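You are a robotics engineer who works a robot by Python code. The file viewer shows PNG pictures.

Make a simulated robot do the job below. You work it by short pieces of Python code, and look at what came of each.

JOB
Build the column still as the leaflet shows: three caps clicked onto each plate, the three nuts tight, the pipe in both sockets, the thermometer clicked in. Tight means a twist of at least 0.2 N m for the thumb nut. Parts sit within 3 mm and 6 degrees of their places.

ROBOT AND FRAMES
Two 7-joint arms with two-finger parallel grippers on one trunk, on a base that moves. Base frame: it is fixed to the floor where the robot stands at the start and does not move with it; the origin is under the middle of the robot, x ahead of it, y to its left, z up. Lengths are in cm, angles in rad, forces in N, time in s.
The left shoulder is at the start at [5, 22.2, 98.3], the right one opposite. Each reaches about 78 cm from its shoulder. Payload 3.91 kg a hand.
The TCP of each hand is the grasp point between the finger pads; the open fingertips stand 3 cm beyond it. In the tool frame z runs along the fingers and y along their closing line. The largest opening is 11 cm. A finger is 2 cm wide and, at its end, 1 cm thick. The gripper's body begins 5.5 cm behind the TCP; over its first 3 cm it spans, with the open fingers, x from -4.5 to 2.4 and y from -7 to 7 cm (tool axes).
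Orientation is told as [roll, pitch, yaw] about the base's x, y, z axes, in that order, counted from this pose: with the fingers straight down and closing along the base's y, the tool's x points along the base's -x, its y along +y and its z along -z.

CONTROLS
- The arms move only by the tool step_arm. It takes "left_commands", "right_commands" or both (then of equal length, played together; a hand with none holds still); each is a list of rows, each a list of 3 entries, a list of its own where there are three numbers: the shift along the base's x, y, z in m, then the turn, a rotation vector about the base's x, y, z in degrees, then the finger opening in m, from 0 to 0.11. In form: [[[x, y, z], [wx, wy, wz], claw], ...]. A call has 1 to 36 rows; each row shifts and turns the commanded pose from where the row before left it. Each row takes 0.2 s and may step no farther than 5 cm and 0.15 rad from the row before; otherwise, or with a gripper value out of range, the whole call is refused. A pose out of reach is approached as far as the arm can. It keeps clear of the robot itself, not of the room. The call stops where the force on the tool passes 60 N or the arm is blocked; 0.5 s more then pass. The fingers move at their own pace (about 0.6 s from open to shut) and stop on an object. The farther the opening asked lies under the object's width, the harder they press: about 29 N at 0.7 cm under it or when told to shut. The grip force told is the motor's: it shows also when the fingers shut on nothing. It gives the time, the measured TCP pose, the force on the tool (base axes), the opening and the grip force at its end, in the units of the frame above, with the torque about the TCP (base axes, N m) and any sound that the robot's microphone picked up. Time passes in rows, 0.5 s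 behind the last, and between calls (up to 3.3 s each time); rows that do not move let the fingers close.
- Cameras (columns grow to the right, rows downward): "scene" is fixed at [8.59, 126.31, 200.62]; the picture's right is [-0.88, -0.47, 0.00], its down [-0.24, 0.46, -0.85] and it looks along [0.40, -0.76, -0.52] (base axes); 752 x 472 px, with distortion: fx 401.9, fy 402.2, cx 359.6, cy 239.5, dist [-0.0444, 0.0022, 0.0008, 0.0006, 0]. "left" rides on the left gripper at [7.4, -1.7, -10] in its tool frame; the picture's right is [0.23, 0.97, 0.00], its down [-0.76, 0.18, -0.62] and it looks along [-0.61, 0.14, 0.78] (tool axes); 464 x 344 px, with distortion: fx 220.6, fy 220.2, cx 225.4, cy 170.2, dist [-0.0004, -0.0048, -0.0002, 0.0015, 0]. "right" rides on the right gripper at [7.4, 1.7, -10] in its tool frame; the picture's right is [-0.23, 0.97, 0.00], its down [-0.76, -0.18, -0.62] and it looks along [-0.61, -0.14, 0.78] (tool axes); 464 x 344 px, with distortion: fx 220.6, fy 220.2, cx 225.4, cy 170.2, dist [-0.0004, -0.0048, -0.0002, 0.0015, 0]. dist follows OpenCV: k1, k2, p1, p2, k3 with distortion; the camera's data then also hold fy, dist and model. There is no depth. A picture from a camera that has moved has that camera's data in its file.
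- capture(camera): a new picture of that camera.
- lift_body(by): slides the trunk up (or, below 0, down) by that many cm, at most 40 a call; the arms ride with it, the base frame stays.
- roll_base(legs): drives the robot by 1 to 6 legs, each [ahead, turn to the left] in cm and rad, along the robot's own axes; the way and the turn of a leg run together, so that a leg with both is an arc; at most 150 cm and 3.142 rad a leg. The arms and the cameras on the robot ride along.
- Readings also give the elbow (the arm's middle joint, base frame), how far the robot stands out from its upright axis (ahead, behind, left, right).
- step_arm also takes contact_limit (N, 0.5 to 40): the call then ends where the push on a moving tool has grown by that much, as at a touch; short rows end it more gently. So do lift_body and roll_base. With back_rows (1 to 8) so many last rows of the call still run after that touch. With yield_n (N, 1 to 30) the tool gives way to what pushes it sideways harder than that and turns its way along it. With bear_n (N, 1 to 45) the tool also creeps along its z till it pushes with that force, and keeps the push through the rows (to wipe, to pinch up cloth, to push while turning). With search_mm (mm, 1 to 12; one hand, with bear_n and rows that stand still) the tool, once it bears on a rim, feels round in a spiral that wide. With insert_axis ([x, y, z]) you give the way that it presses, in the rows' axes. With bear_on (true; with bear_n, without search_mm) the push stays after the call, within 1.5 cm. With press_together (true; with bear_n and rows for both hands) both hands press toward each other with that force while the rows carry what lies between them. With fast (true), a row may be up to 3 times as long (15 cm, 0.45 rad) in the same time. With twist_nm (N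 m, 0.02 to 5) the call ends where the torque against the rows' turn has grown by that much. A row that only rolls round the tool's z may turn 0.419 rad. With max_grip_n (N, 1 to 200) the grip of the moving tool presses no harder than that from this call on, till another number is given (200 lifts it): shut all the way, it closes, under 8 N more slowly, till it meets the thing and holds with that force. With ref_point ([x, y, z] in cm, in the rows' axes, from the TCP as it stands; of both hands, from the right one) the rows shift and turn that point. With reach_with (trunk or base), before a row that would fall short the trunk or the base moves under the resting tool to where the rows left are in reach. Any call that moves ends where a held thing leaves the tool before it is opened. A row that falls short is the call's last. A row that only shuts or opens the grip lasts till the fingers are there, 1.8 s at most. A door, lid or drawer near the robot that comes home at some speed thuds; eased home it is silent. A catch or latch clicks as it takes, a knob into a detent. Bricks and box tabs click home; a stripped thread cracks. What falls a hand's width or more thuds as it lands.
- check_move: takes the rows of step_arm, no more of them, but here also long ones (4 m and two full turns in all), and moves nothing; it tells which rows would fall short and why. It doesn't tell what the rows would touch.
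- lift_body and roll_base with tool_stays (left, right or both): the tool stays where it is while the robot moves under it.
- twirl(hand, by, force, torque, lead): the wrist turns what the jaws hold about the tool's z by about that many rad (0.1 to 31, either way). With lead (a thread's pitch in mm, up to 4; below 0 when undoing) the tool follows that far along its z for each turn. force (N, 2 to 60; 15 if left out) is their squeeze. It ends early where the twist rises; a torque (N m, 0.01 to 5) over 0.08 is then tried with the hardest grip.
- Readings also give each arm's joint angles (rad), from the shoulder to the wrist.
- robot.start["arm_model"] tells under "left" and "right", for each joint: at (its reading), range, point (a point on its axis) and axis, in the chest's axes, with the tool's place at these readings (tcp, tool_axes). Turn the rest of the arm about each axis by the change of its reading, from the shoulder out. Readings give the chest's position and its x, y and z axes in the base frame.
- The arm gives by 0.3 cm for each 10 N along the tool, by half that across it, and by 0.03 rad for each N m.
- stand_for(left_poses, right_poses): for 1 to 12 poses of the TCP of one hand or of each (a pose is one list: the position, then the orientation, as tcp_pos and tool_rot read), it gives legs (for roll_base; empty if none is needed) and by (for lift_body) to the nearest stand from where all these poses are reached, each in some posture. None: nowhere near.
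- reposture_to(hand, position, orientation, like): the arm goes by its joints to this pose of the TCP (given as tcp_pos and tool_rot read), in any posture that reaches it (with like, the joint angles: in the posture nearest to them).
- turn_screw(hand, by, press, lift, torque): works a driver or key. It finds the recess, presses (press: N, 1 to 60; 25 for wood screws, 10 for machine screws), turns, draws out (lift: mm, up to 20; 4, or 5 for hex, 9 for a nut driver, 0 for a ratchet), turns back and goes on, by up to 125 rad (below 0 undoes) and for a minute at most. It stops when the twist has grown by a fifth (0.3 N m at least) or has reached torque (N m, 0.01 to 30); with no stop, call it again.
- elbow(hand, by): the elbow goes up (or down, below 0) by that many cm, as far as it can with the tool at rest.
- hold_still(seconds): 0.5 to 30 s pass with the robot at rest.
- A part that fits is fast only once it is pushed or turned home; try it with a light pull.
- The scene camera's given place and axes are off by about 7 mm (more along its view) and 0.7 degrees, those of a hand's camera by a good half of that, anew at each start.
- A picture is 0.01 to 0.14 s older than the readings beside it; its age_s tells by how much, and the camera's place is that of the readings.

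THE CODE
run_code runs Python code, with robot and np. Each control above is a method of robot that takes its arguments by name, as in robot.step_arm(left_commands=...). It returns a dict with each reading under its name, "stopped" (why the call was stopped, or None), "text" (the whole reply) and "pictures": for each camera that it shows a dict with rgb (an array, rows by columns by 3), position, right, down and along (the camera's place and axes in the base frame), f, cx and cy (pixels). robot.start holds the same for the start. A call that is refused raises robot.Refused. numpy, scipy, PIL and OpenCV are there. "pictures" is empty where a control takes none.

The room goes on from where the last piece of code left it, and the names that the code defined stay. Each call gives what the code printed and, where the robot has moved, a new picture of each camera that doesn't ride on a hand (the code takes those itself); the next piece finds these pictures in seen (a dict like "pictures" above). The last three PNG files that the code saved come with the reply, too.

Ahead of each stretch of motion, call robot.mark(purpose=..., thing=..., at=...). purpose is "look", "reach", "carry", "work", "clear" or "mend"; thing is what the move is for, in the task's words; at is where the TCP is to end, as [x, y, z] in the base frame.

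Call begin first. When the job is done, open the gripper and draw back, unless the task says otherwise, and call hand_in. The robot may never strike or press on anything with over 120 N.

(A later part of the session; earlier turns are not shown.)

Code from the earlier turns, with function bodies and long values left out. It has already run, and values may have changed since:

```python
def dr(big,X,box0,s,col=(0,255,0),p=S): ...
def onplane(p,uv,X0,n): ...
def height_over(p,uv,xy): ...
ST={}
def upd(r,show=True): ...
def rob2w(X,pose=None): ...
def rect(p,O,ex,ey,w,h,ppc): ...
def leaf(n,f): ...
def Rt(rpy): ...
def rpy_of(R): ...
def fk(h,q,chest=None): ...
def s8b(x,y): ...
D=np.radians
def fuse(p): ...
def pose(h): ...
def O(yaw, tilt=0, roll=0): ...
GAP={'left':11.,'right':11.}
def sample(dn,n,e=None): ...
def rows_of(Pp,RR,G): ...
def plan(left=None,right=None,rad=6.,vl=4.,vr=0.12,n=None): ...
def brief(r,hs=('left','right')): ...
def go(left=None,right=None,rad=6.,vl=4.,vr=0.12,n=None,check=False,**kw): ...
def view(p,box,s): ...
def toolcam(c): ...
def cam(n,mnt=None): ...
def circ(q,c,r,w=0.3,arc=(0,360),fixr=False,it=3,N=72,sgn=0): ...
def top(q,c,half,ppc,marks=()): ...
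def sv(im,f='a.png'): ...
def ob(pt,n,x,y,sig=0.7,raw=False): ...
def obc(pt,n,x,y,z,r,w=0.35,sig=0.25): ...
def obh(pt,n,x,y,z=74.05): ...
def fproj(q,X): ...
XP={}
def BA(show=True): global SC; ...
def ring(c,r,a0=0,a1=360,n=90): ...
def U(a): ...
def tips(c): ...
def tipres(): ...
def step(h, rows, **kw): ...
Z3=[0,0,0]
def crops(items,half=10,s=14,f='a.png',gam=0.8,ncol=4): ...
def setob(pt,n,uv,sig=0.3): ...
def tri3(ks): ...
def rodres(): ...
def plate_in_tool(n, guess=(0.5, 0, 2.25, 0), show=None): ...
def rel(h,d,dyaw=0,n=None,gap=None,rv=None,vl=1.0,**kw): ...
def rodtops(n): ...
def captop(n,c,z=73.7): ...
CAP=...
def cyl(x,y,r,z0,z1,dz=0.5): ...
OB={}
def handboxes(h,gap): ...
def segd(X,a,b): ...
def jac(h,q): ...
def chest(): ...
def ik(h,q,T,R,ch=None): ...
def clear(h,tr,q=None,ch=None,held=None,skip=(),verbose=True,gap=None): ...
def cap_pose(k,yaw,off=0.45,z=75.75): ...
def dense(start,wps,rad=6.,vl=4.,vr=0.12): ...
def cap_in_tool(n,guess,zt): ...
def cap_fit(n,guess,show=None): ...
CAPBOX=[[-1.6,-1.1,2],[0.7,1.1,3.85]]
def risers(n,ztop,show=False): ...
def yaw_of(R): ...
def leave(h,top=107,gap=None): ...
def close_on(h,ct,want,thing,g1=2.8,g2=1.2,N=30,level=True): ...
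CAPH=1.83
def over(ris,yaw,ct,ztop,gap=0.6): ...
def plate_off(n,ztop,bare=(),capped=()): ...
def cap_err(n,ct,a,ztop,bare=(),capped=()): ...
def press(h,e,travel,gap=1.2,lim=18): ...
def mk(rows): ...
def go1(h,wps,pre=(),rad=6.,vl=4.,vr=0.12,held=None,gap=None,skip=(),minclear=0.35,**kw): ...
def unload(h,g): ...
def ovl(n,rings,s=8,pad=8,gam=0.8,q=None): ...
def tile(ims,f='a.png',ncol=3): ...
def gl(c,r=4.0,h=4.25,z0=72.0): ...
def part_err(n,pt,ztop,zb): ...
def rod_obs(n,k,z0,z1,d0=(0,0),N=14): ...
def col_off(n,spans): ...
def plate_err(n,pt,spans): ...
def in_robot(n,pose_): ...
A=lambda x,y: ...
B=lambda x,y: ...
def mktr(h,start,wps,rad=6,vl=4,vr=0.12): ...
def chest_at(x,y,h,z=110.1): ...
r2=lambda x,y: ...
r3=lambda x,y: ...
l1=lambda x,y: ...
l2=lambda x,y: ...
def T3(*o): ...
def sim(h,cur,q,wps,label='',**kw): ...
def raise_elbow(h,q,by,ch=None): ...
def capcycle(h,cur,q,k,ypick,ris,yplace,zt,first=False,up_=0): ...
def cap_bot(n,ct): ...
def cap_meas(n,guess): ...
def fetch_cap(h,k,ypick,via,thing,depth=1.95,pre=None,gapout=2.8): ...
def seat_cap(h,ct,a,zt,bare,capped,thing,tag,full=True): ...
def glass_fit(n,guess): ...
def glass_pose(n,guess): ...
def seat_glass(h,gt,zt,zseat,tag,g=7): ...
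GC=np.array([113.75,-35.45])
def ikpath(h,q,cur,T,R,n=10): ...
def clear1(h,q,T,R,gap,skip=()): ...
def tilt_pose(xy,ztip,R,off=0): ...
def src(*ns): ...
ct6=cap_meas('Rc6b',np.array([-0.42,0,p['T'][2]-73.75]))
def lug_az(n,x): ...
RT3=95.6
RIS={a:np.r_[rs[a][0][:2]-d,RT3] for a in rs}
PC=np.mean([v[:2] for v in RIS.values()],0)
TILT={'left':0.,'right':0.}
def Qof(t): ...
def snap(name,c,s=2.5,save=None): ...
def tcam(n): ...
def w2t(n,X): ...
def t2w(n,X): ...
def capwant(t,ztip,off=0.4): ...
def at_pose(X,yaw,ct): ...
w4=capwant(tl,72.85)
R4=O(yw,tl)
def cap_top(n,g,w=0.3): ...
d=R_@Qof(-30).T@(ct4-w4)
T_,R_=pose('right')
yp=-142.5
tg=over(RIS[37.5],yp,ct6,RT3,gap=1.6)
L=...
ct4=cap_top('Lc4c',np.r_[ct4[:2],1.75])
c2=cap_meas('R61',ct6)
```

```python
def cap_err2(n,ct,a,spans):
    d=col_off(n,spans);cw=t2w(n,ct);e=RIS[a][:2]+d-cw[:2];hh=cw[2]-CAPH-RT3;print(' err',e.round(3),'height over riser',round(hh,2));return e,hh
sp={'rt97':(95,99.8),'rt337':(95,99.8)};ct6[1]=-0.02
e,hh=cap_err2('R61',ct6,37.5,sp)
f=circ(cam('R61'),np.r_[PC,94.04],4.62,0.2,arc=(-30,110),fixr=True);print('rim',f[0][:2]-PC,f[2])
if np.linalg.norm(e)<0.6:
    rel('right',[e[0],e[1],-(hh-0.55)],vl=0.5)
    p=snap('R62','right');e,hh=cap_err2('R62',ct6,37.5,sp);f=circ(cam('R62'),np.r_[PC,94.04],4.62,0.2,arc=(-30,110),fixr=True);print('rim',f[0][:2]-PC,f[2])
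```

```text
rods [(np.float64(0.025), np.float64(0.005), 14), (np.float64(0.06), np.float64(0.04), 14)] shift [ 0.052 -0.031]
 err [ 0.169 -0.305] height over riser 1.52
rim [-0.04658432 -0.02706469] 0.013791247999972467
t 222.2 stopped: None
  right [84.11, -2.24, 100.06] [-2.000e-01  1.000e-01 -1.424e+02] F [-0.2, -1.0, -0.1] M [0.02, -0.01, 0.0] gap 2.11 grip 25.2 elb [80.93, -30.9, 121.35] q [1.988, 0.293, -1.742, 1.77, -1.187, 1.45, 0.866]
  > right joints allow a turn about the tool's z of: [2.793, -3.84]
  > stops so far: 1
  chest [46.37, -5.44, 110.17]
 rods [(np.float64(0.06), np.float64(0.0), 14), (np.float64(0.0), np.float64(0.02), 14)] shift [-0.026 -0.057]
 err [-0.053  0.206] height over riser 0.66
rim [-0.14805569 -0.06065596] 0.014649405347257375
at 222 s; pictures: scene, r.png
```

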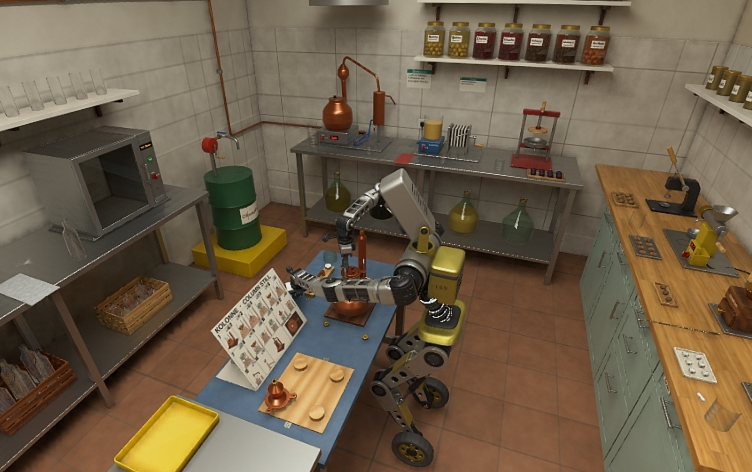

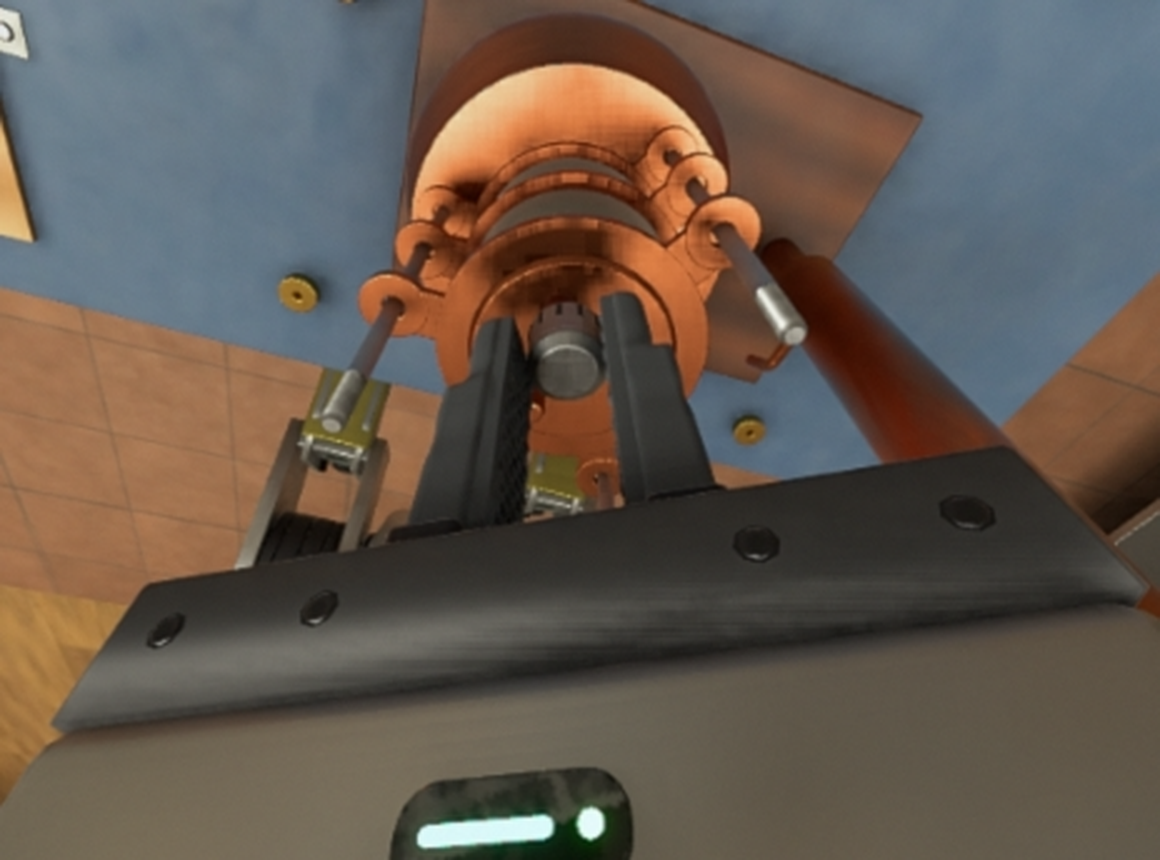

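```python
step('right',[([-0.07,0.17,-0.2],Z3,1.2)])
p=snap('R63','right',save=False);e,hh=cap_err2('R63',ct6,37.5,sp);f=circ(cam('R63'),np.r_[PC,94.04],4.62,0.2,arc=(-30,110),fixr=True);print('rim',f[0][:2]-PC,f[2])
if np.linalg.norm(e)<0.14:
    T_,_=pose('right');robot.mark(purpose='work',thing='cap',at=(T_-[0,0,hh+1.2]).tolist())
    r=press('right',e*0.8+[-0.02,0],hh+1.15+0.68)
    p=snap('R64','right');c2=cap_meas('R64',ct6);print(t2w('R64',c2))
```

```text
t 222.6 stopped: None
  right [84.09, -2.14, 99.83] [-2.000e-01  1.000e-01 -1.424e+02] F [0.1, 0.1, -0.2] M [-0.01, 0.01, 0.03] gap 2.11 grip 25.3 elb [80.93, -30.73, 121.81] q [1.984, 0.286, -1.744, 1.766, -1.19, 1.447, 0.869]
  > right joints allow a turn about the tool's z of: [2.793, -3.84]
  > stops so far: 1
  chest [46.37, -5.43, 110.17]
 rods [(np.float64(0.065), np.float64(0.005), 14), (np.float64(0.0), np.float64(0.025), 14)] shift [-0.027 -0.062]
 err [-0.035 -0.007] height over riser 0.43
rim [-0.16678608 -0.05687936] 0.01659372023133042
t 225.2 stopped: None
  right [84.11, -2.19, 98.06] [  -0.2    0.  -142.4] F [-2.0, -1.2, 11.4] M [-0.09, 0.08, 0.0] gap 2.11 grip 25.6 elb [81.38, -30.55, 121.17] q [1.967, 0.281, -1.782, 1.78, -1.211, 1.403, 0.874]
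  > right joints allow a turn about the tool's z of: [2.793, -3.84]
  > heard: snap
  > stops so far: 1
  chest [46.37, -5.43, 110.15]
 cap top [-0.595 -0.025  2.019] 0.847 0.027 bot [-0.484 -0.019  3.849] 0.019
[83.69566304 -2.46114593 96.05561802]
at 225 s; pictures: scene, r.png
```

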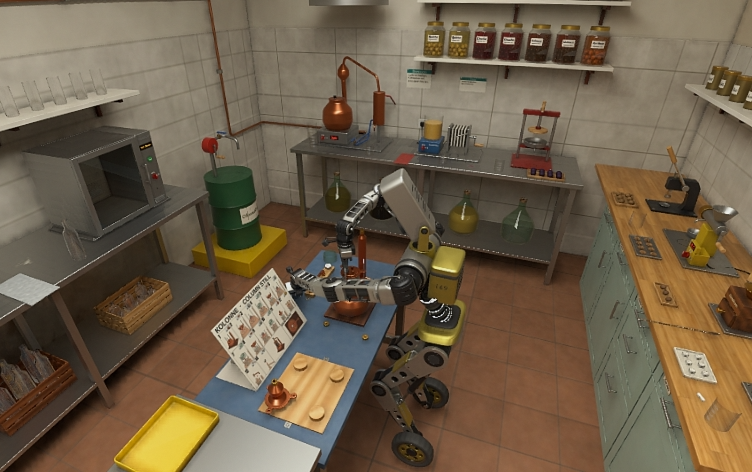

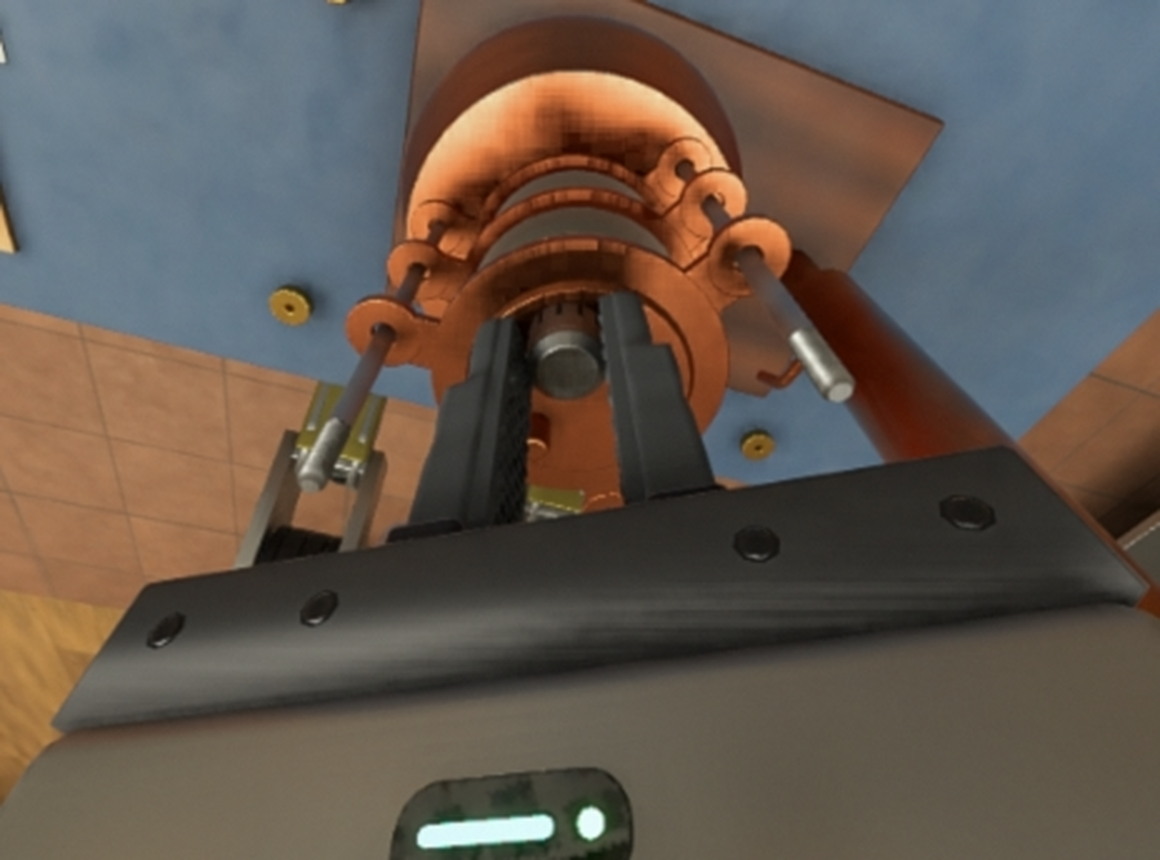

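```python
cur=(*pose('right'),2.8);q=np.array(ST['right_joint angles'])
def glwant(t,ztip=73.9,off=0.4): return np.array([3*np.sin(D(-t))-off,0,3*np.cos(D(t))-(76.15-ztip)])
def held_box(ct,t,r,h,n=3):
    # boxes (tool frame) that cover an upright cylinder whose top centre is ct in the upright frame
    X=np.vstack([ring(np.array(ct)+[0,0,z],r,n=13) for z in(0,h)])@Qof(t);return [[x-0.15,x+0.15] for x in X]
for yw,tl in((-165,-20),(-180,-20),(-165,-17),(-175,-23)):
    wG=glwant(tl);tg=at_pose(np.r_[GC,76.15],yw,wG);RG=O(yw,tl)
    L=leave('right',top=105.5,gap=3.5)+[(np.array([94,-8,106.]),O(-145,-4),5),(np.array([105,-24,98.]),O(yw,tl),9),(tg+[0,0,9],RG,10.5),(tg+[0,0,3.0],RG,10.5),(tg,RG,10.5)]
    c2,q2=sim('right',cur,q,L,f'glass {yw} {tl}',skip=('glassC','table','stack'))
    pl=at_pose(np.r_[PC,94.0+4.2],-142.5,wG);Rp=O(-142.5,tl)
    Lp=[(tg+[0,0,9],RG,8),(np.array([104,-22,101.]),O(-155,tl),8),(np.array([95,-8,108.]),Rp,8),(np.r_[pl[:2],107.5],Rp,8),(pl,Rp,8)]
    c3,q3=sim('right',c2,q2,Lp,'   carry',skip=('glassC','table','stack'),held=held_box(wG,tl,4,4.2));print(tg,pl)
```

```text
glass -165 -20 20 right clear {'rt337': (1.4, 3), 'rt97': (1.7, 0), 'rack': (2.3, 19), 'thermo': (3.1, 19), 'rt217': (4.7, 0)} ikerr 0.0001 q [ 1.37  0.62 -1.83  0.7  -1.34  0.86 -0.11] elbow [ 79.9 -40.  104.6]
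   carry 20 right clear {'rt337': (0.7, 17), 'rt97': (1.4, 19), 'rt217': (1.5, 19), 'rack': (2.3, 0), 'thermo': (3.1, 0), 'cond': (4.7, 19)} ikerr 0.0001 q [ 2.07  0.46 -1.8   2.18 -1.53  1.17  1.18] elbow [ 79.1 -35.9 122.9]
[113.14527206 -35.61203636  76.71907786] [81.72297206 -3.88288713 98.76907786]
glass -180 -20 20 right clear {'rt337': (1.4, 3), 'rt97': (1.7, 0), 'rack': (2.8, 19), 'thermo': (3.5, 19), 'rt217': (4.7, 0)} ikerr 0.0001 q [ 1.41  0.61 -1.92  0.76 -1.44  0.83  0.29] elbow [ 80.2 -39.7 105.3]
   carry 20 right clear {'rt337': (0.7, 17), 'rt97': (1.4, 19), 'rt217': (1.5, 19), 'rack': (2.8, 0), 'thermo': (3.5, 0), 'cond': (4.7, 19)} ikerr 0.0001 q [ 2.08  0.46 -1.82  2.18 -1.52  1.16  1.18] elbow [ 79.  -35.8 123.2]
[113.12393957 -35.45        76.71907786] [81.72297206 -3.88288713 98.76907786]
glass -165 -17 20 right clear {'rt337': (1.4, 3), 'rt97': (1.7, 0), 'rack': (2.3, 19), 'thermo': (3.1, 19), 'rt217': (4.7, 0)} ikerr 0.0001 q [ 1.36  0.55 -1.82  0.58 -1.31  0.93 -0.17] elbow [ 80.6 -38.3 104.2]
   carry 20 right clear {'rt337': (0.7, 17), 'rt97': (1.3, 17), 'rt217': (1.5, 19), 'rack': (2.3, 0), 'thermo': (3.1, 0), 'cond': (4.8, 19)} ikerr 0.0001 q [ 2.06  0.44 -1.8   2.14 -1.47  1.2   1.13] elbow [ 79.3 -35.4 122.9]
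[113.28914219 -35.57348648  76.76891427] [81.84113832 -3.79221496 98.81891427]
glass -175 -23 20 right clear {'rt337': (1.4, 3), 'rt97': (1.7, 0), 'rack': (2.5, 19), 'thermo': (3.1, 19), 'rt217': (4.7, 0)} ikerr 0.0001 q [ 1.4   0.66 -1.91  0.84 -1.46  0.76  0.23] elbow [ 79.5 -41.2 105.4]
   carry 20 right clear {'rt337': (0.8, 17), 'rt97': (1.4, 17), 'rt217': (1.5, 19), 'rack': (2.5, 0), 'thermo': (3.1, 0), 'cond': (4.5, 19)} ikerr 0.0001 q [ 2.08  0.47 -1.82  2.23 -1.6   1.14  1.23] elbow [ 78.8 -36.3 123.1]
[112.98074504 -35.51730109  76.66151456] [81.60703699 -3.97184723 98.71151456]
at 225 s; pictures: none, as the robot has not moved
```

```python
yw,tlG=-170,-19;wG=glwant(tlG);tgG=at_pose(np.r_[GC,76.15],yw,wG);RG=O(yw,tlG)
pre=unload('right',2.8);GAP['right']=2.8
L=leave('right',top=105.5,gap=3.5)+[(np.array([94,-8,106.]),O(-145,-4),5),(np.array([105,-24,98.]),O(yw,tlG),9),(tgG+[0,0,10],RG,10.5),(tgG+[0,0,3.4],RG,10.5)]
robot.mark(purpose='reach',thing='third glass',at=tgG.tolist())
r=go1('right',L,pre,skip=('glassC','table','stack'));TILT['right']=tlG
p=snap('R65','right');g=w2t('R65',np.r_[GC,76.15]);print(g);gt=glass_pose('R65',g);print(gt,t2w('R65',gt))
```

```text
right clear {'rt337': (1.3, 3), 'rt97': (1.6, 2), 'rack': (3.9, 18), 'thermo': (4.2, 18), 'rt217': (4.7, 0)} ikerr 0.0001 q [ 1.46  0.65 -1.87  0.79 -1.39  0.92  0.06] elbow [ 79.9 -40.8 106.8]
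t 230.4 stopped: None
  right [113.17, -35.46, 80.03] [ 1.000e-01  1.910e+01 -1.702e+02] F [0.2, -0.4, 0.0] M [0.0, 0.0, -0.02] gap 10.47 grip 0.0 elb [79.89, -40.97, 106.75] q [1.461, 0.648, -1.866, 0.789, -1.396, 0.923, 0.065]
  > right joints allow a turn about the tool's z of: [2.967, -2.967]
  > stops so far: 1
  chest [46.37, -5.53, 109.95]
[0.58537666 0.05144546 3.92700209]
outer [0.651 0.051 3.927] 3.823 0.038 inner [ 0.463 -0.113  3.927] 3.599 0.009 bottom [0.674 0.028 8.127] 0.028
[ 0.50895065 -0.05605266  4.18301235] [113.65631775 -35.35739008  75.89390418]
at 230 s; pictures: scene, r.png
```

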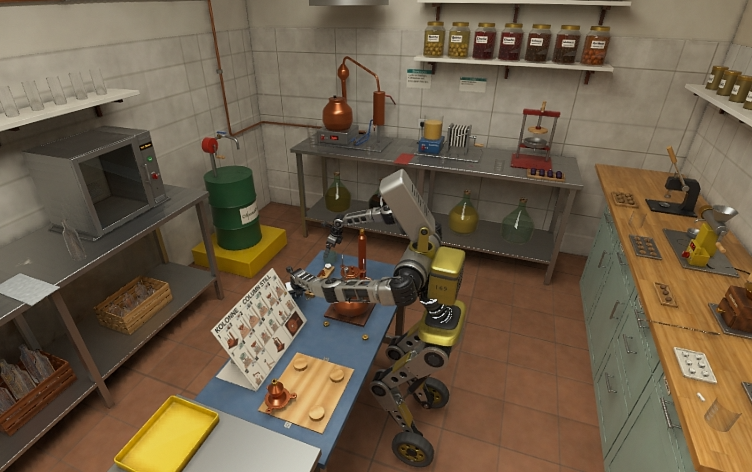

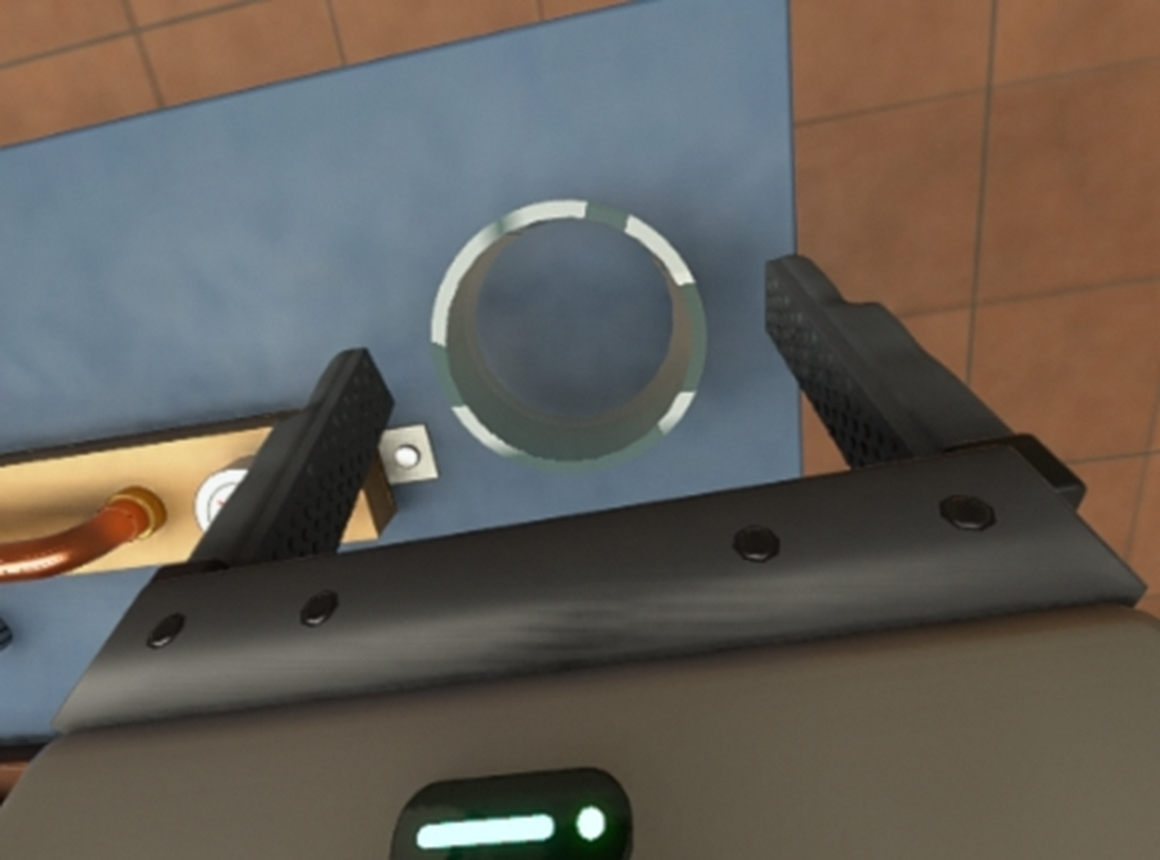

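```python
def glass2(n,g):
    q=tcam(n);i=circ(q,g,3.57,0.25);i=circ(q,i[0],i[1],0.12);o=circ(q,i[0],i[1]*3.985/3.562,0.12);t=q['position'];k=(3.985/o[1]+3.562/i[1])/2
    print(' inner',i[0].round(3),round(i[1],3),round(i[2],3),'outer',o[0].round(3),round(o[1],3),round(o[2],3));return t+((o[0]+i[0])/2-t)*k
gt=glass2('R65',g+[-0.1,-0.1,0]);print(gt)
T_,R_=pose('right');d=R_@Qof(tlG).T@(gt-wG);print(d)
r=rel('right',d,gap=9.6,vl=1.2)
p=snap('R66','right',save=False);gt=glass2('R66',wG);print(gt,wG)
```

```text
inner [ 0.463 -0.113  3.927] 3.599 0.009 outer [ 0.463 -0.111  3.927] 4.03 0.007
[ 0.49598386 -0.09407392  3.75617578]
[-0.0946137   0.0769599  -3.16969752]
t 231.9 stopped: None
  right [113.02, -35.45, 76.93] [ 1.000e-01  1.900e+01 -1.699e+02] F [0.4, 0.4, -0.3] M [-0.01, 0.01, 0.0] gap 9.64 grip 0.1 elb [80.2, -39.98, 104.65] q [1.391, 0.614, -1.855, 0.728, -1.388, 0.871, 0.035]
  > right joints allow a turn about the tool's z of: [2.967, -2.967]
  > stops so far: 1
  chest [46.37, -5.53, 109.95]
 inner [0.632 0.034 0.587] 3.553 0.01 outer [0.643 0.032 0.587] 3.971 0.007
[0.62852809 0.02864917 0.62492033] [0.57670446 0.         0.58655573]
at 232 s; pictures: scene
```

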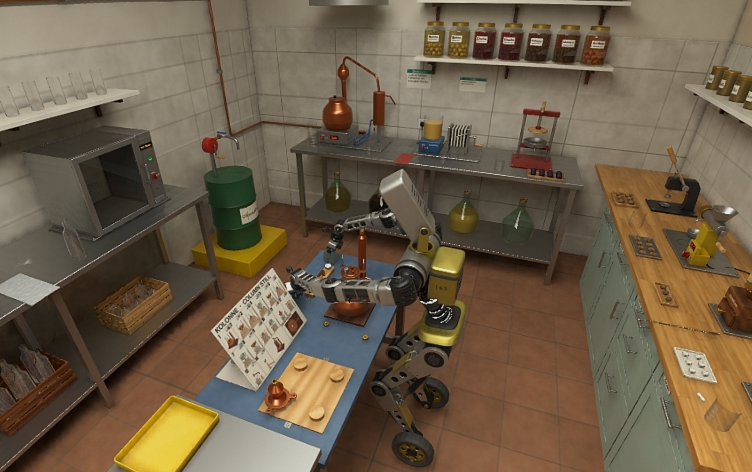

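```python
step('right',[(Z3,Z3,7.0),(Z3,Z3,7.0)],max_grip_n=15)
p=snap('R67','right',save=False);gt=glass2('R67',gt);print(gt)
T_,R_=pose('left');tl=-30
pl=at_pose(RIS[157.5]+[0,0,CAPH+1.6],157.5,ct4)
Lp=[(T_+[0,0,8],R4,1.2),(np.array([101,-1,99.]),O(145,tl),1.2),(np.array([91,-2,106.5]),O(152,tl),1.2),(pl+[0,0,5.5],O(157.5,tl),1.2),(pl,O(157.5,tl),1.2)]
robot.mark(purpose='carry',thing='cap',at=(pl-[0,0,1.6]).tolist())
r=go1('left',Lp,held=held_box(ct4,tl,1.1,CAPH),gap=2.2,skip=('table',))
p=snap('L55','left');c2=cap_top('L55',ct4)
q=cam('L55');im=view(q,(0,0,464,344),2.5).copy()
for k in('rt97','rt217','rt337'):
    dr(im,np.array([np.r_[XP[k][:2],z] for z in np.linspace(94,100.23,20)]),(0,0),2.5,p=q)
for a in RIS: dr(im,ring(RIS[a],0.35),(0,0),2.5,p=q)
sv(im,'a.png')
```

```text
t 233.3 stopped: None
  right [112.99, -35.48, 77.05] [ 1.00e-01  1.91e+01 -1.70e+02] F [1.4, -0.5, 2.3] M [0.02, 0.06, -0.03] gap 7.89 grip 14.4 elb [80.04, -39.99, 104.91] q [1.391, 0.618, -1.855, 0.731, -1.389, 0.869, 0.035]
  > left_mean force: [-0.81, 0.32, 3.05]
  > right_mean force: [0.1, -0.16, 0.89]
  > right joints allow a turn about the tool's z of: [2.967, -2.967]
  > stops so far: 1
  chest [46.36, -5.52, 109.95]
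 inner [0.651 0.011 0.625] 3.543 0.009 outer [0.66  0.012 0.625] 3.961 0.007
[0.6394349  0.00281012 0.6966113 ]
left clear {'pipe': (1.7, 0), 'rack': (1.7, 0), 'rt97': (1.9, 15), 'rt217': (1.9, 15), 'rt337': (2.7, 11), 'leaflet/arm': (3.2, 0), 'stack': (3.3, 15), 'leaflet': (3.7, 3)} ikerr 0.0002 q [ 2.02  0.41 -1.65  2.29 -1.72  1.29  1.46] elbow [ 73.3  29.6 122. ]
t 237.1 stopped: None
  left [79.19, -2.31, 100.57] [ -0.3  30.1 157.5] F [-0.4, -0.5, -0.2] M [0.03, 0.04, -0.02] gap 2.12 grip 25.6 elb [73.14, 29.43, 122.26] q [2.025, 0.396, -1.667, 2.302, -1.735, 1.285, 1.487]
  > left joints allow a turn about the tool's z of: [4.538, -1.571]
  > stops so far: 1
  chest [46.33, -5.39, 110.2]
 cap top [ 1.049 -0.037  1.75 ] 0.808 0.006
at 237 s; pictures: scene, l.png, a.png
```

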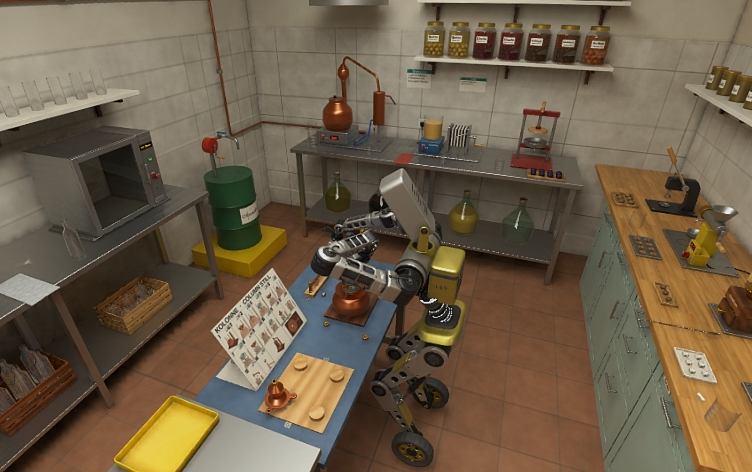

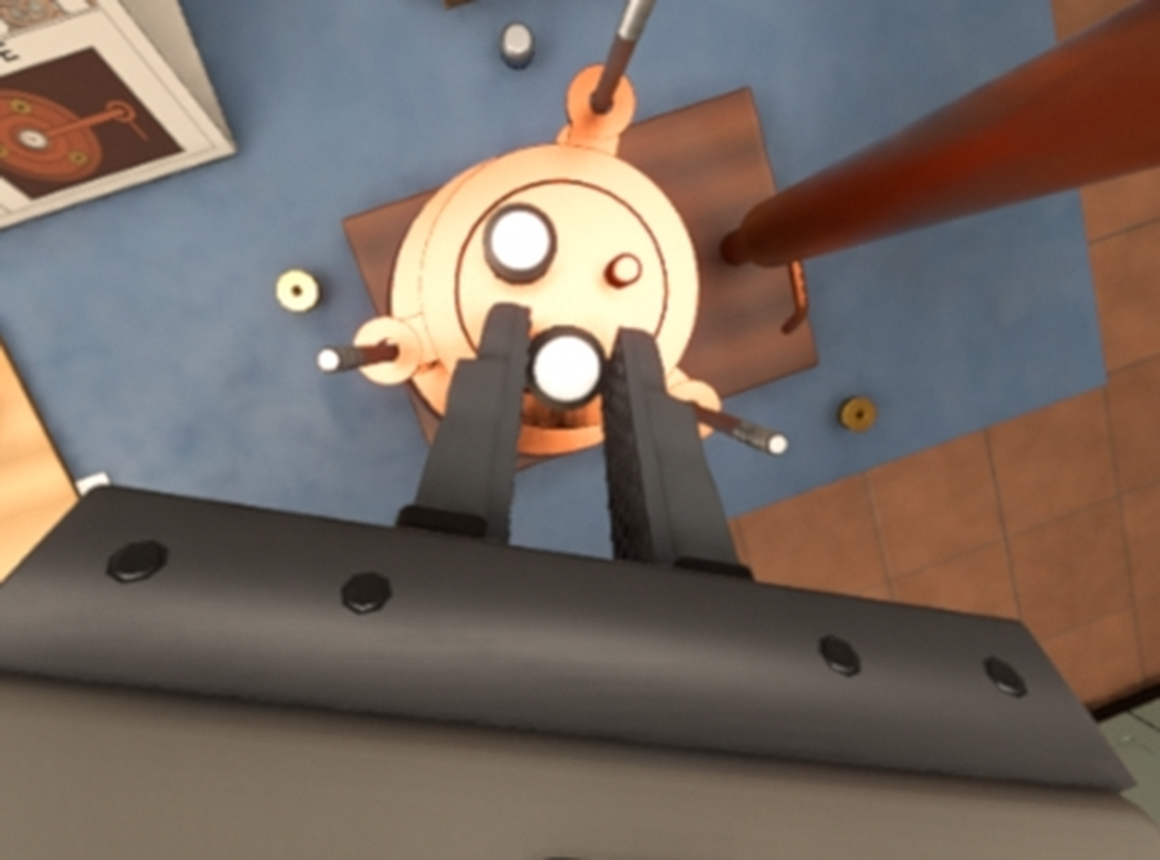

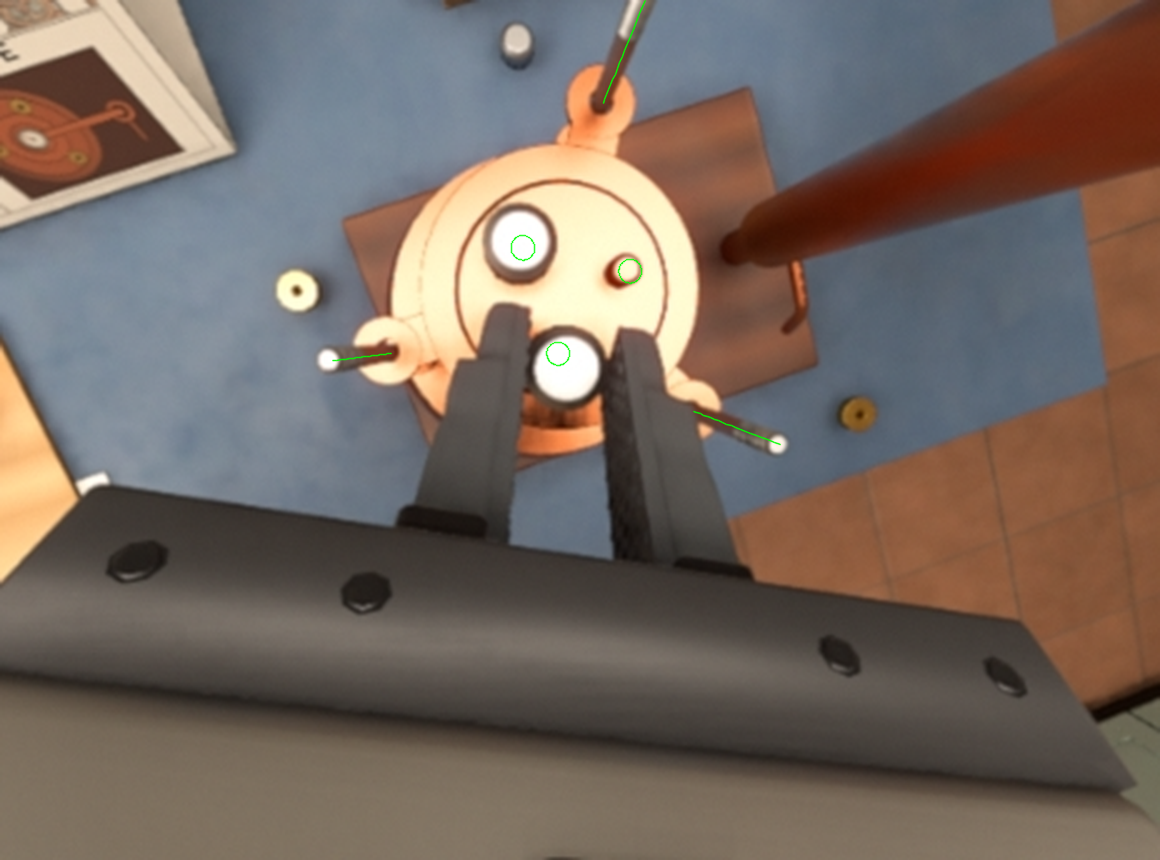

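```python
ct4=c2;e,hh=cap_err('L55',ct4,157.5,RT3,bare=(277.5,),capped=(37.5,))
if np.linalg.norm(e)<0.6:
    rel('left',[e[0]*0.8,e[1]*0.8,-(hh-0.55)],vl=0.5)
    p=snap('L56','left',save=False);e,hh=cap_err('L56',ct4,157.5,RT3,bare=(277.5,),capped=(37.5,))
```

```text
riser 277.5 [0.057 0.106] 0.359 0.009
 cap 37.5 [0.084 0.055] 0.805 0.007
 err [ 0.359 -0.04 ] height over riser 1.41
t 238.0 stopped: None
  left [79.71, -2.31, 99.77] [ -0.3  30.  157.5] F [0.0, 0.8, 0.4] M [0.0, -0.02, -0.01] gap 2.12 grip 25.2 elb [73.99, 29.52, 122.03] q [2.002, 0.393, -1.689, 2.297, -1.77, 1.274, 1.487]
  > left joints allow a turn about the tool's z of: [4.538, -1.571]
  > stops so far: 1
  chest [46.33, -5.38, 110.2]
 riser 277.5 [0.101 0.075] 0.36 0.009
 cap 37.5 [0.137 0.042] 0.81 0.005
 err [-0.099 -0.044] height over riser 0.58
at 238 s; pictures: scene
```

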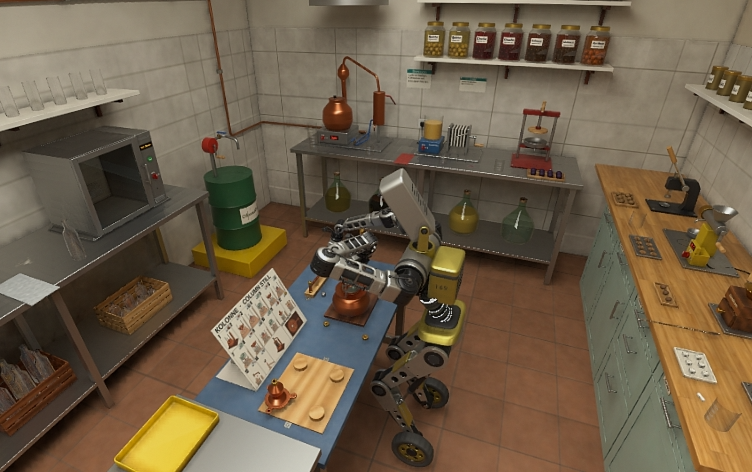

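```python
T_,_=pose('left');robot.mark(purpose='work',thing='cap',at=(T_-[0,0,hh+1.2]).tolist())
r=press('left',e*0.75,hh+1.15+0.65)
p=snap('L57','left');c2=cap_top('L57',ct4);print(t2w('L57',c2))
```

```text
t 240.8 stopped: None
  left [79.53, -2.38, 97.99] [-1.000e-01  3.050e+01  1.575e+02] F [-1.8, 0.0, 11.7] M [-0.06, -0.07, 0.06] gap 2.12 grip 25.2 elb [74.1, 29.04, 121.24] q [1.979, 0.38, -1.738, 2.316, -1.845, 1.248, 1.532]
  > left joints allow a turn about the tool's z of: [4.712, -1.571]
  > heard: snap
  > stops so far: 1
  chest [46.31, -5.44, 110.11]
 cap top [ 1.052 -0.036  1.75 ] 0.808 0.006
[80.54434399 -2.71354463 96.13749072]
at 241 s; pictures: scene, l.png
```

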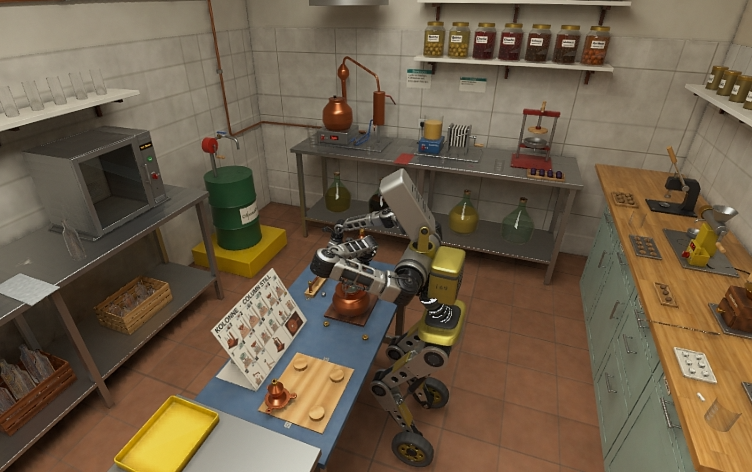

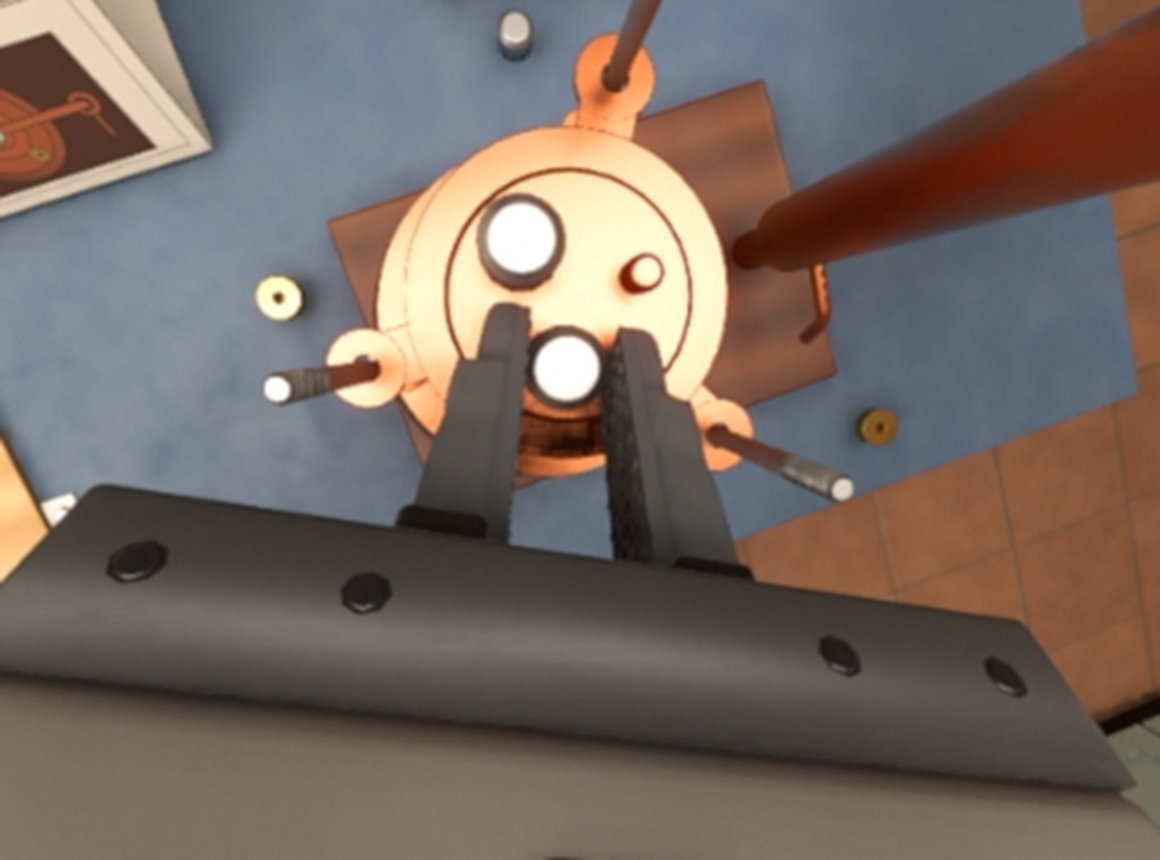

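```python
for n in('Lc4a','Lc4b','L55','Rc6a'):
    try:
        f=circ(cam(n),np.r_[CAP[5],73.75],0.8,0.3);print(n,'cap5',f[0].round(2),round(f[1],2),round(f[2],3))
    except Exception as ex: print(n,'fail')
for n in('Lc4a','Lc4b'):
    f=circ(cam(n),[105.6,-3.6,80.0],0.8,0.35);g=circ(cam(n),f[0],0.28,0.15);print(n,'socket',f[0].round(2),round(f[1],2),round(f[2],3),g[0].round(2),round(g[1],2))
print(OB['pipe'][0].round(1).tolist(), OB['rack'][0].min(0),OB['rack'][0].max(0))
cur=(*pose('left'),2.8);q=np.array(ST['left_joint angles'])
out=[]
for tl in(-8,-12,-15,-20,-25,-30):
  for yw in(70,80,90,100,110,120,135,150):
    w=capwant(tl,72.85);tg=at_pose(np.r_[CAP[5],73.75],yw,w);R=O(yw,tl)
    q1,e1=ikpath('left',q,cur,np.array([97,-5,100.]),R,n=6);q2,e2=ikpath('left',q1,(np.array([97,-5,100.]),R),tg,R,n=6)
    c=clear1('left',q2,tg,R,3.1,skip=('cap5',));out.append((c[0][1],tl,yw,round(e2,4),round(q2[3],2),c[:3]))
for o in sorted(out,key=lambda o:-o[0])[:12]: print(o)
```

```text
Lc4a cap5 [99.68 -5.88 73.75] 0.81 0.007
Lc4b cap5 [99.58 -6.01 73.75] 0.81 0.009
L55 cap5 [99.63 -5.97 73.75] 0.82 0.008
Rc6a cap5 [99.52 -6.01 73.75] 0.76 0.003
Lc4a socket [105.6   -3.49  80.  ] 0.88 0.006 [105.59  -3.5   80.  ] 0.38
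Lc4b socket [105.46  -3.66  80.  ] 0.92 0.005 [105.45  -3.66  80.  ] 0.37
[[105.6, -3.6, 74.0], [105.6, -3.6, 74.5], [105.6, -3.6, 75.0], [105.6, -3.6, 75.4], [105.6, -3.6, 75.9], [105.6, -3.6, 76.4], [105.6, -3.6, 76.9], [105.6, -3.6, 77.4], [105.6, -3.6, 77.9], [105.6, -3.6, 78.3], [105.6, -3.6, 78.8], [105.6, -3.6, 79.3], [105.6, -3.6, 76.9], [105.7, -4.4, 76.9], [105.8, -5.2, 76.9], [105.9, -6.0, 76.9], [106.0, -6.7, 76.9], [106.1, -7.5, 76.9], [106.2, -8.3, 76.9], [106.3, -9.1, 76.9], [106.4, -9.9, 76.9], [106.5, -10.7, 76.9], [106.6, -11.5, 76.9], [106.7, -12.3, 76.9], [106.8, -13.0, 76.9], [106.9, -13.8, 76.9], [107.0, -14.6, 76.9], [107.1, -15.4, 76.9], [107.2, -16.2, 76.9], [107.3, -17.0, 76.9], [107.4, -17.8, 76.9], [107.4, -18.6, 76.9]] [103.1        -27.67585537  73.9       ] [110.88214363  -1.12568475  73.9       ]
(1.4, -8, 150, np.float64(0.0), np.float64(0.82), [('rt97/arm', 1.4), ('rack', 1.4), ('boiler', 2.0)])
(1.2, -12, 150, np.float64(0.0), np.float64(0.95), [('boiler', 1.2), ('rack', 1.4), ('stack/arm', 1.9)])
(1.1, -8, 110, np.float64(0.0), np.float64(0.74), [('boiler', 1.1), ('rack', 1.1), ('pipe', 1.2)])
(1.1, -8, 135, np.float64(0.0), np.float64(0.81), [('rack', 1.1), ('boiler', 1.6), ('pipe', 1.6)])
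(1.0, -8, 100, np.float64(0.0), np.float64(0.7), [('pipe', 1.0), ('rack', 1.2), ('boiler', 1.3)])
(1.0, -8, 120, np.float64(0.0), np.float64(0.77), [('rack', 1.0), ('boiler', 1.3), ('pipe', 1.3)])
(1.0, -12, 100, np.float64(0.0), np.float64(0.78), [('pipe', 1.0), ('boiler', 1.2), ('rack', 1.2)])
(1.0, -12, 135, np.float64(0.0), np.float64(0.93), [('boiler', 1.0), ('rack', 1.1), ('pipe', 2.0)])
(1.0, -15, 100, np.float64(0.0), np.float64(0.83), [('pipe', 1.0), ('boiler', 1.1), ('rack', 1.2)])
(1.0, -20, 100, np.float64(0.0), np.float64(0.89), [('boiler', 1.0), ('pipe', 1.0), ('rack', 1.2)])
(1.0, -25, 100, np.float64(0.0), np.float64(0.94), [('boiler', 1.0), ('pipe', 1.1), ('rack', 1.2)])
(1.0, -30, 100, np.float64(0.0), np.float64(0.98), [('boiler', 1.0), ('rack', 1.0), ('pipe', 1.2)])
at 241 s; pictures: none, as the robot has not moved
```

```python
CAP[5]=(99.62,-5.99)
OB['pipe']=(np.vstack([OB['pipe'][0]]),0.9)
tl5=-15;yw=97.5;w5=capwant(tl5,72.75);tg5=at_pose(np.r_[CAP[5],73.75],yw,w5);R5=O(yw,tl5)
T_,R_=pose('left')
L5=[(T_+[0,0,3],R_,2.8),(T_+[0.5,0,7.5],O(152,-28),3),(np.array([93,-3.5,106.]),O(120,-20),3.2),(np.r_[tg5[:2]+[0.4,0],96.],R5,3.2),(tg5+[0,0,10],R5,3.2),(tg5+[0,0,3.2],R5,3.1)]
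c2,q2=sim('left',cur,q,L5,'to cap5',skip=('cap5','table'))
c3,q3=sim('left',c2,q2,[(tg5,R5,3.1)],'down',skip=('cap5','table'))
pl=at_pose(RIS[277.5]+[0,0,CAPH+1.6],yw,w5)
Lp=[(tg5+[0,0,10],R5,1.2),(np.r_[tg5[:2],101.],R5,1.2),(np.array([93,-5.5,106.5]),R5,1.2),(np.r_[pl[:2],106.5],R5,1.2),(pl,R5,1.2)]
c4,q4=sim('left',c3,q3,Lp,'carry',skip=('cap5','table'),held=held_box(w5,tl5,1.1,CAPH),gap=2.2)
c5,q5=sim('left',c4,q4,[(pl-[0,0,1.6+1.15],R5,2.8)],'press',skip=('cap5','table'));print(tg5,pl)
```

```text
to cap5 18 left clear {'stack': (1.3, 0), 'rt97': (1.5, 1), 'rt217': (1.6, 0), 'rt337': (1.8, 7), 'pipe': (1.9, 17), 'boiler': (2.0, 17), 'rack': (2.2, 17), 'rt97/arm': (4.6, 17), 'stack/arm': (5.7, 17)} ikerr 0.0001 q [ 1.38 -0.   -1.73  0.89 -1.45  1.12 -0.69] elbow [ 78.2  18.1 104.2]
down 4 left clear {'pipe': (0.8, 3), 'rack': (1.2, 2), 'boiler': (1.3, 3), 'rt97/arm': (4.0, 3), 'stack': (4.1, 0), 'stack/arm': (4.3, 3), 'rt337': (5.0, 3)} ikerr 0.0001 q [ 1.32 -0.04 -1.74  0.8  -1.46  1.08 -0.74] elbow [ 77.8  17.  102.4]
carry 15 left clear {'pipe': (0.8, 0), 'boiler': (1.3, 1), 'rack': (1.6, 0), 'rt337': (1.9, 11), 'rt217': (2.0, 14), 'stack': (3.4, 14), 'rt97/arm': (4.0, 0), 'stack/arm': (4.3, 0), 'rt97': (4.8, 14), 'cond': (5.9, 14)} ikerr 0.0001 q [ 1.83  0.34 -1.54  1.86 -1.3   1.35 -0.01] elbow [ 75.7  28.  117.7]
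press 4 left clear {'stack': (1.6, 3), 'rt217': (1.8, 3), 'rt337': (1.8, 3), 'rt97': (2.4, 3), 'cond': (4.7, 3)} ikerr 0.0001 q [ 1.79  0.34 -1.59  1.89 -1.35  1.3  -0.  ] elbow [ 76.   28.1 116.4]
[99.57086248 -5.61676351 75.64777748] [ 82.42200103  -5.02731649 100.92777748]
at 241 s; pictures: none, as the robot has not moved
```

```python
w5=capwant(tl5,72.8)
pre=unload('left',2.8)
robot.mark(purpose='reach',thing='cap',at=tg5.tolist())
r=go1('left',L5,pre,skip=('cap5','table'));TILT['left']=tl5
p=snap('Lc5a','left');g=w2t('Lc5a',np.r_[CAP[5],73.75]);print(g);ct5=cap_top('Lc5a',g)
```

```text
left clear {'stack': (1.3, 0), 'rt97': (1.5, 1), 'rt217': (1.6, 0), 'rt337': (1.8, 7), 'pipe': (1.9, 17), 'boiler': (2.0, 17), 'rack': (2.2, 17), 'rt97/arm': (4.6, 17), 'stack/arm': (5.7, 17)} ikerr 0.0001 q [ 1.38 -0.   -1.73  0.89 -1.45  1.12 -0.69] elbow [ 78.2  18.1 104.2]
t 245.6 stopped: None
  left [99.65, -5.79, 78.59] [-0.2 14.3 97.7] F [-0.1, -0.4, -0.5] M [-0.03, 0.01, -0.04] gap 3.18 grip 0.1 elb [78.25, 17.85, 103.79] q [1.374, -0.01, -1.719, 0.887, -1.475, 1.131, -0.672]
  > left joints allow a turn about the tool's z of: [2.269, -3.665]
  > stops so far: 1
  chest [46.49, -5.38, 110.05]
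[0.34837101 0.12587401 4.86316104]
 cap top [ 0.399 -0.011  4.863] 0.8 0.009
at 246 s; pictures: scene, l.png
```

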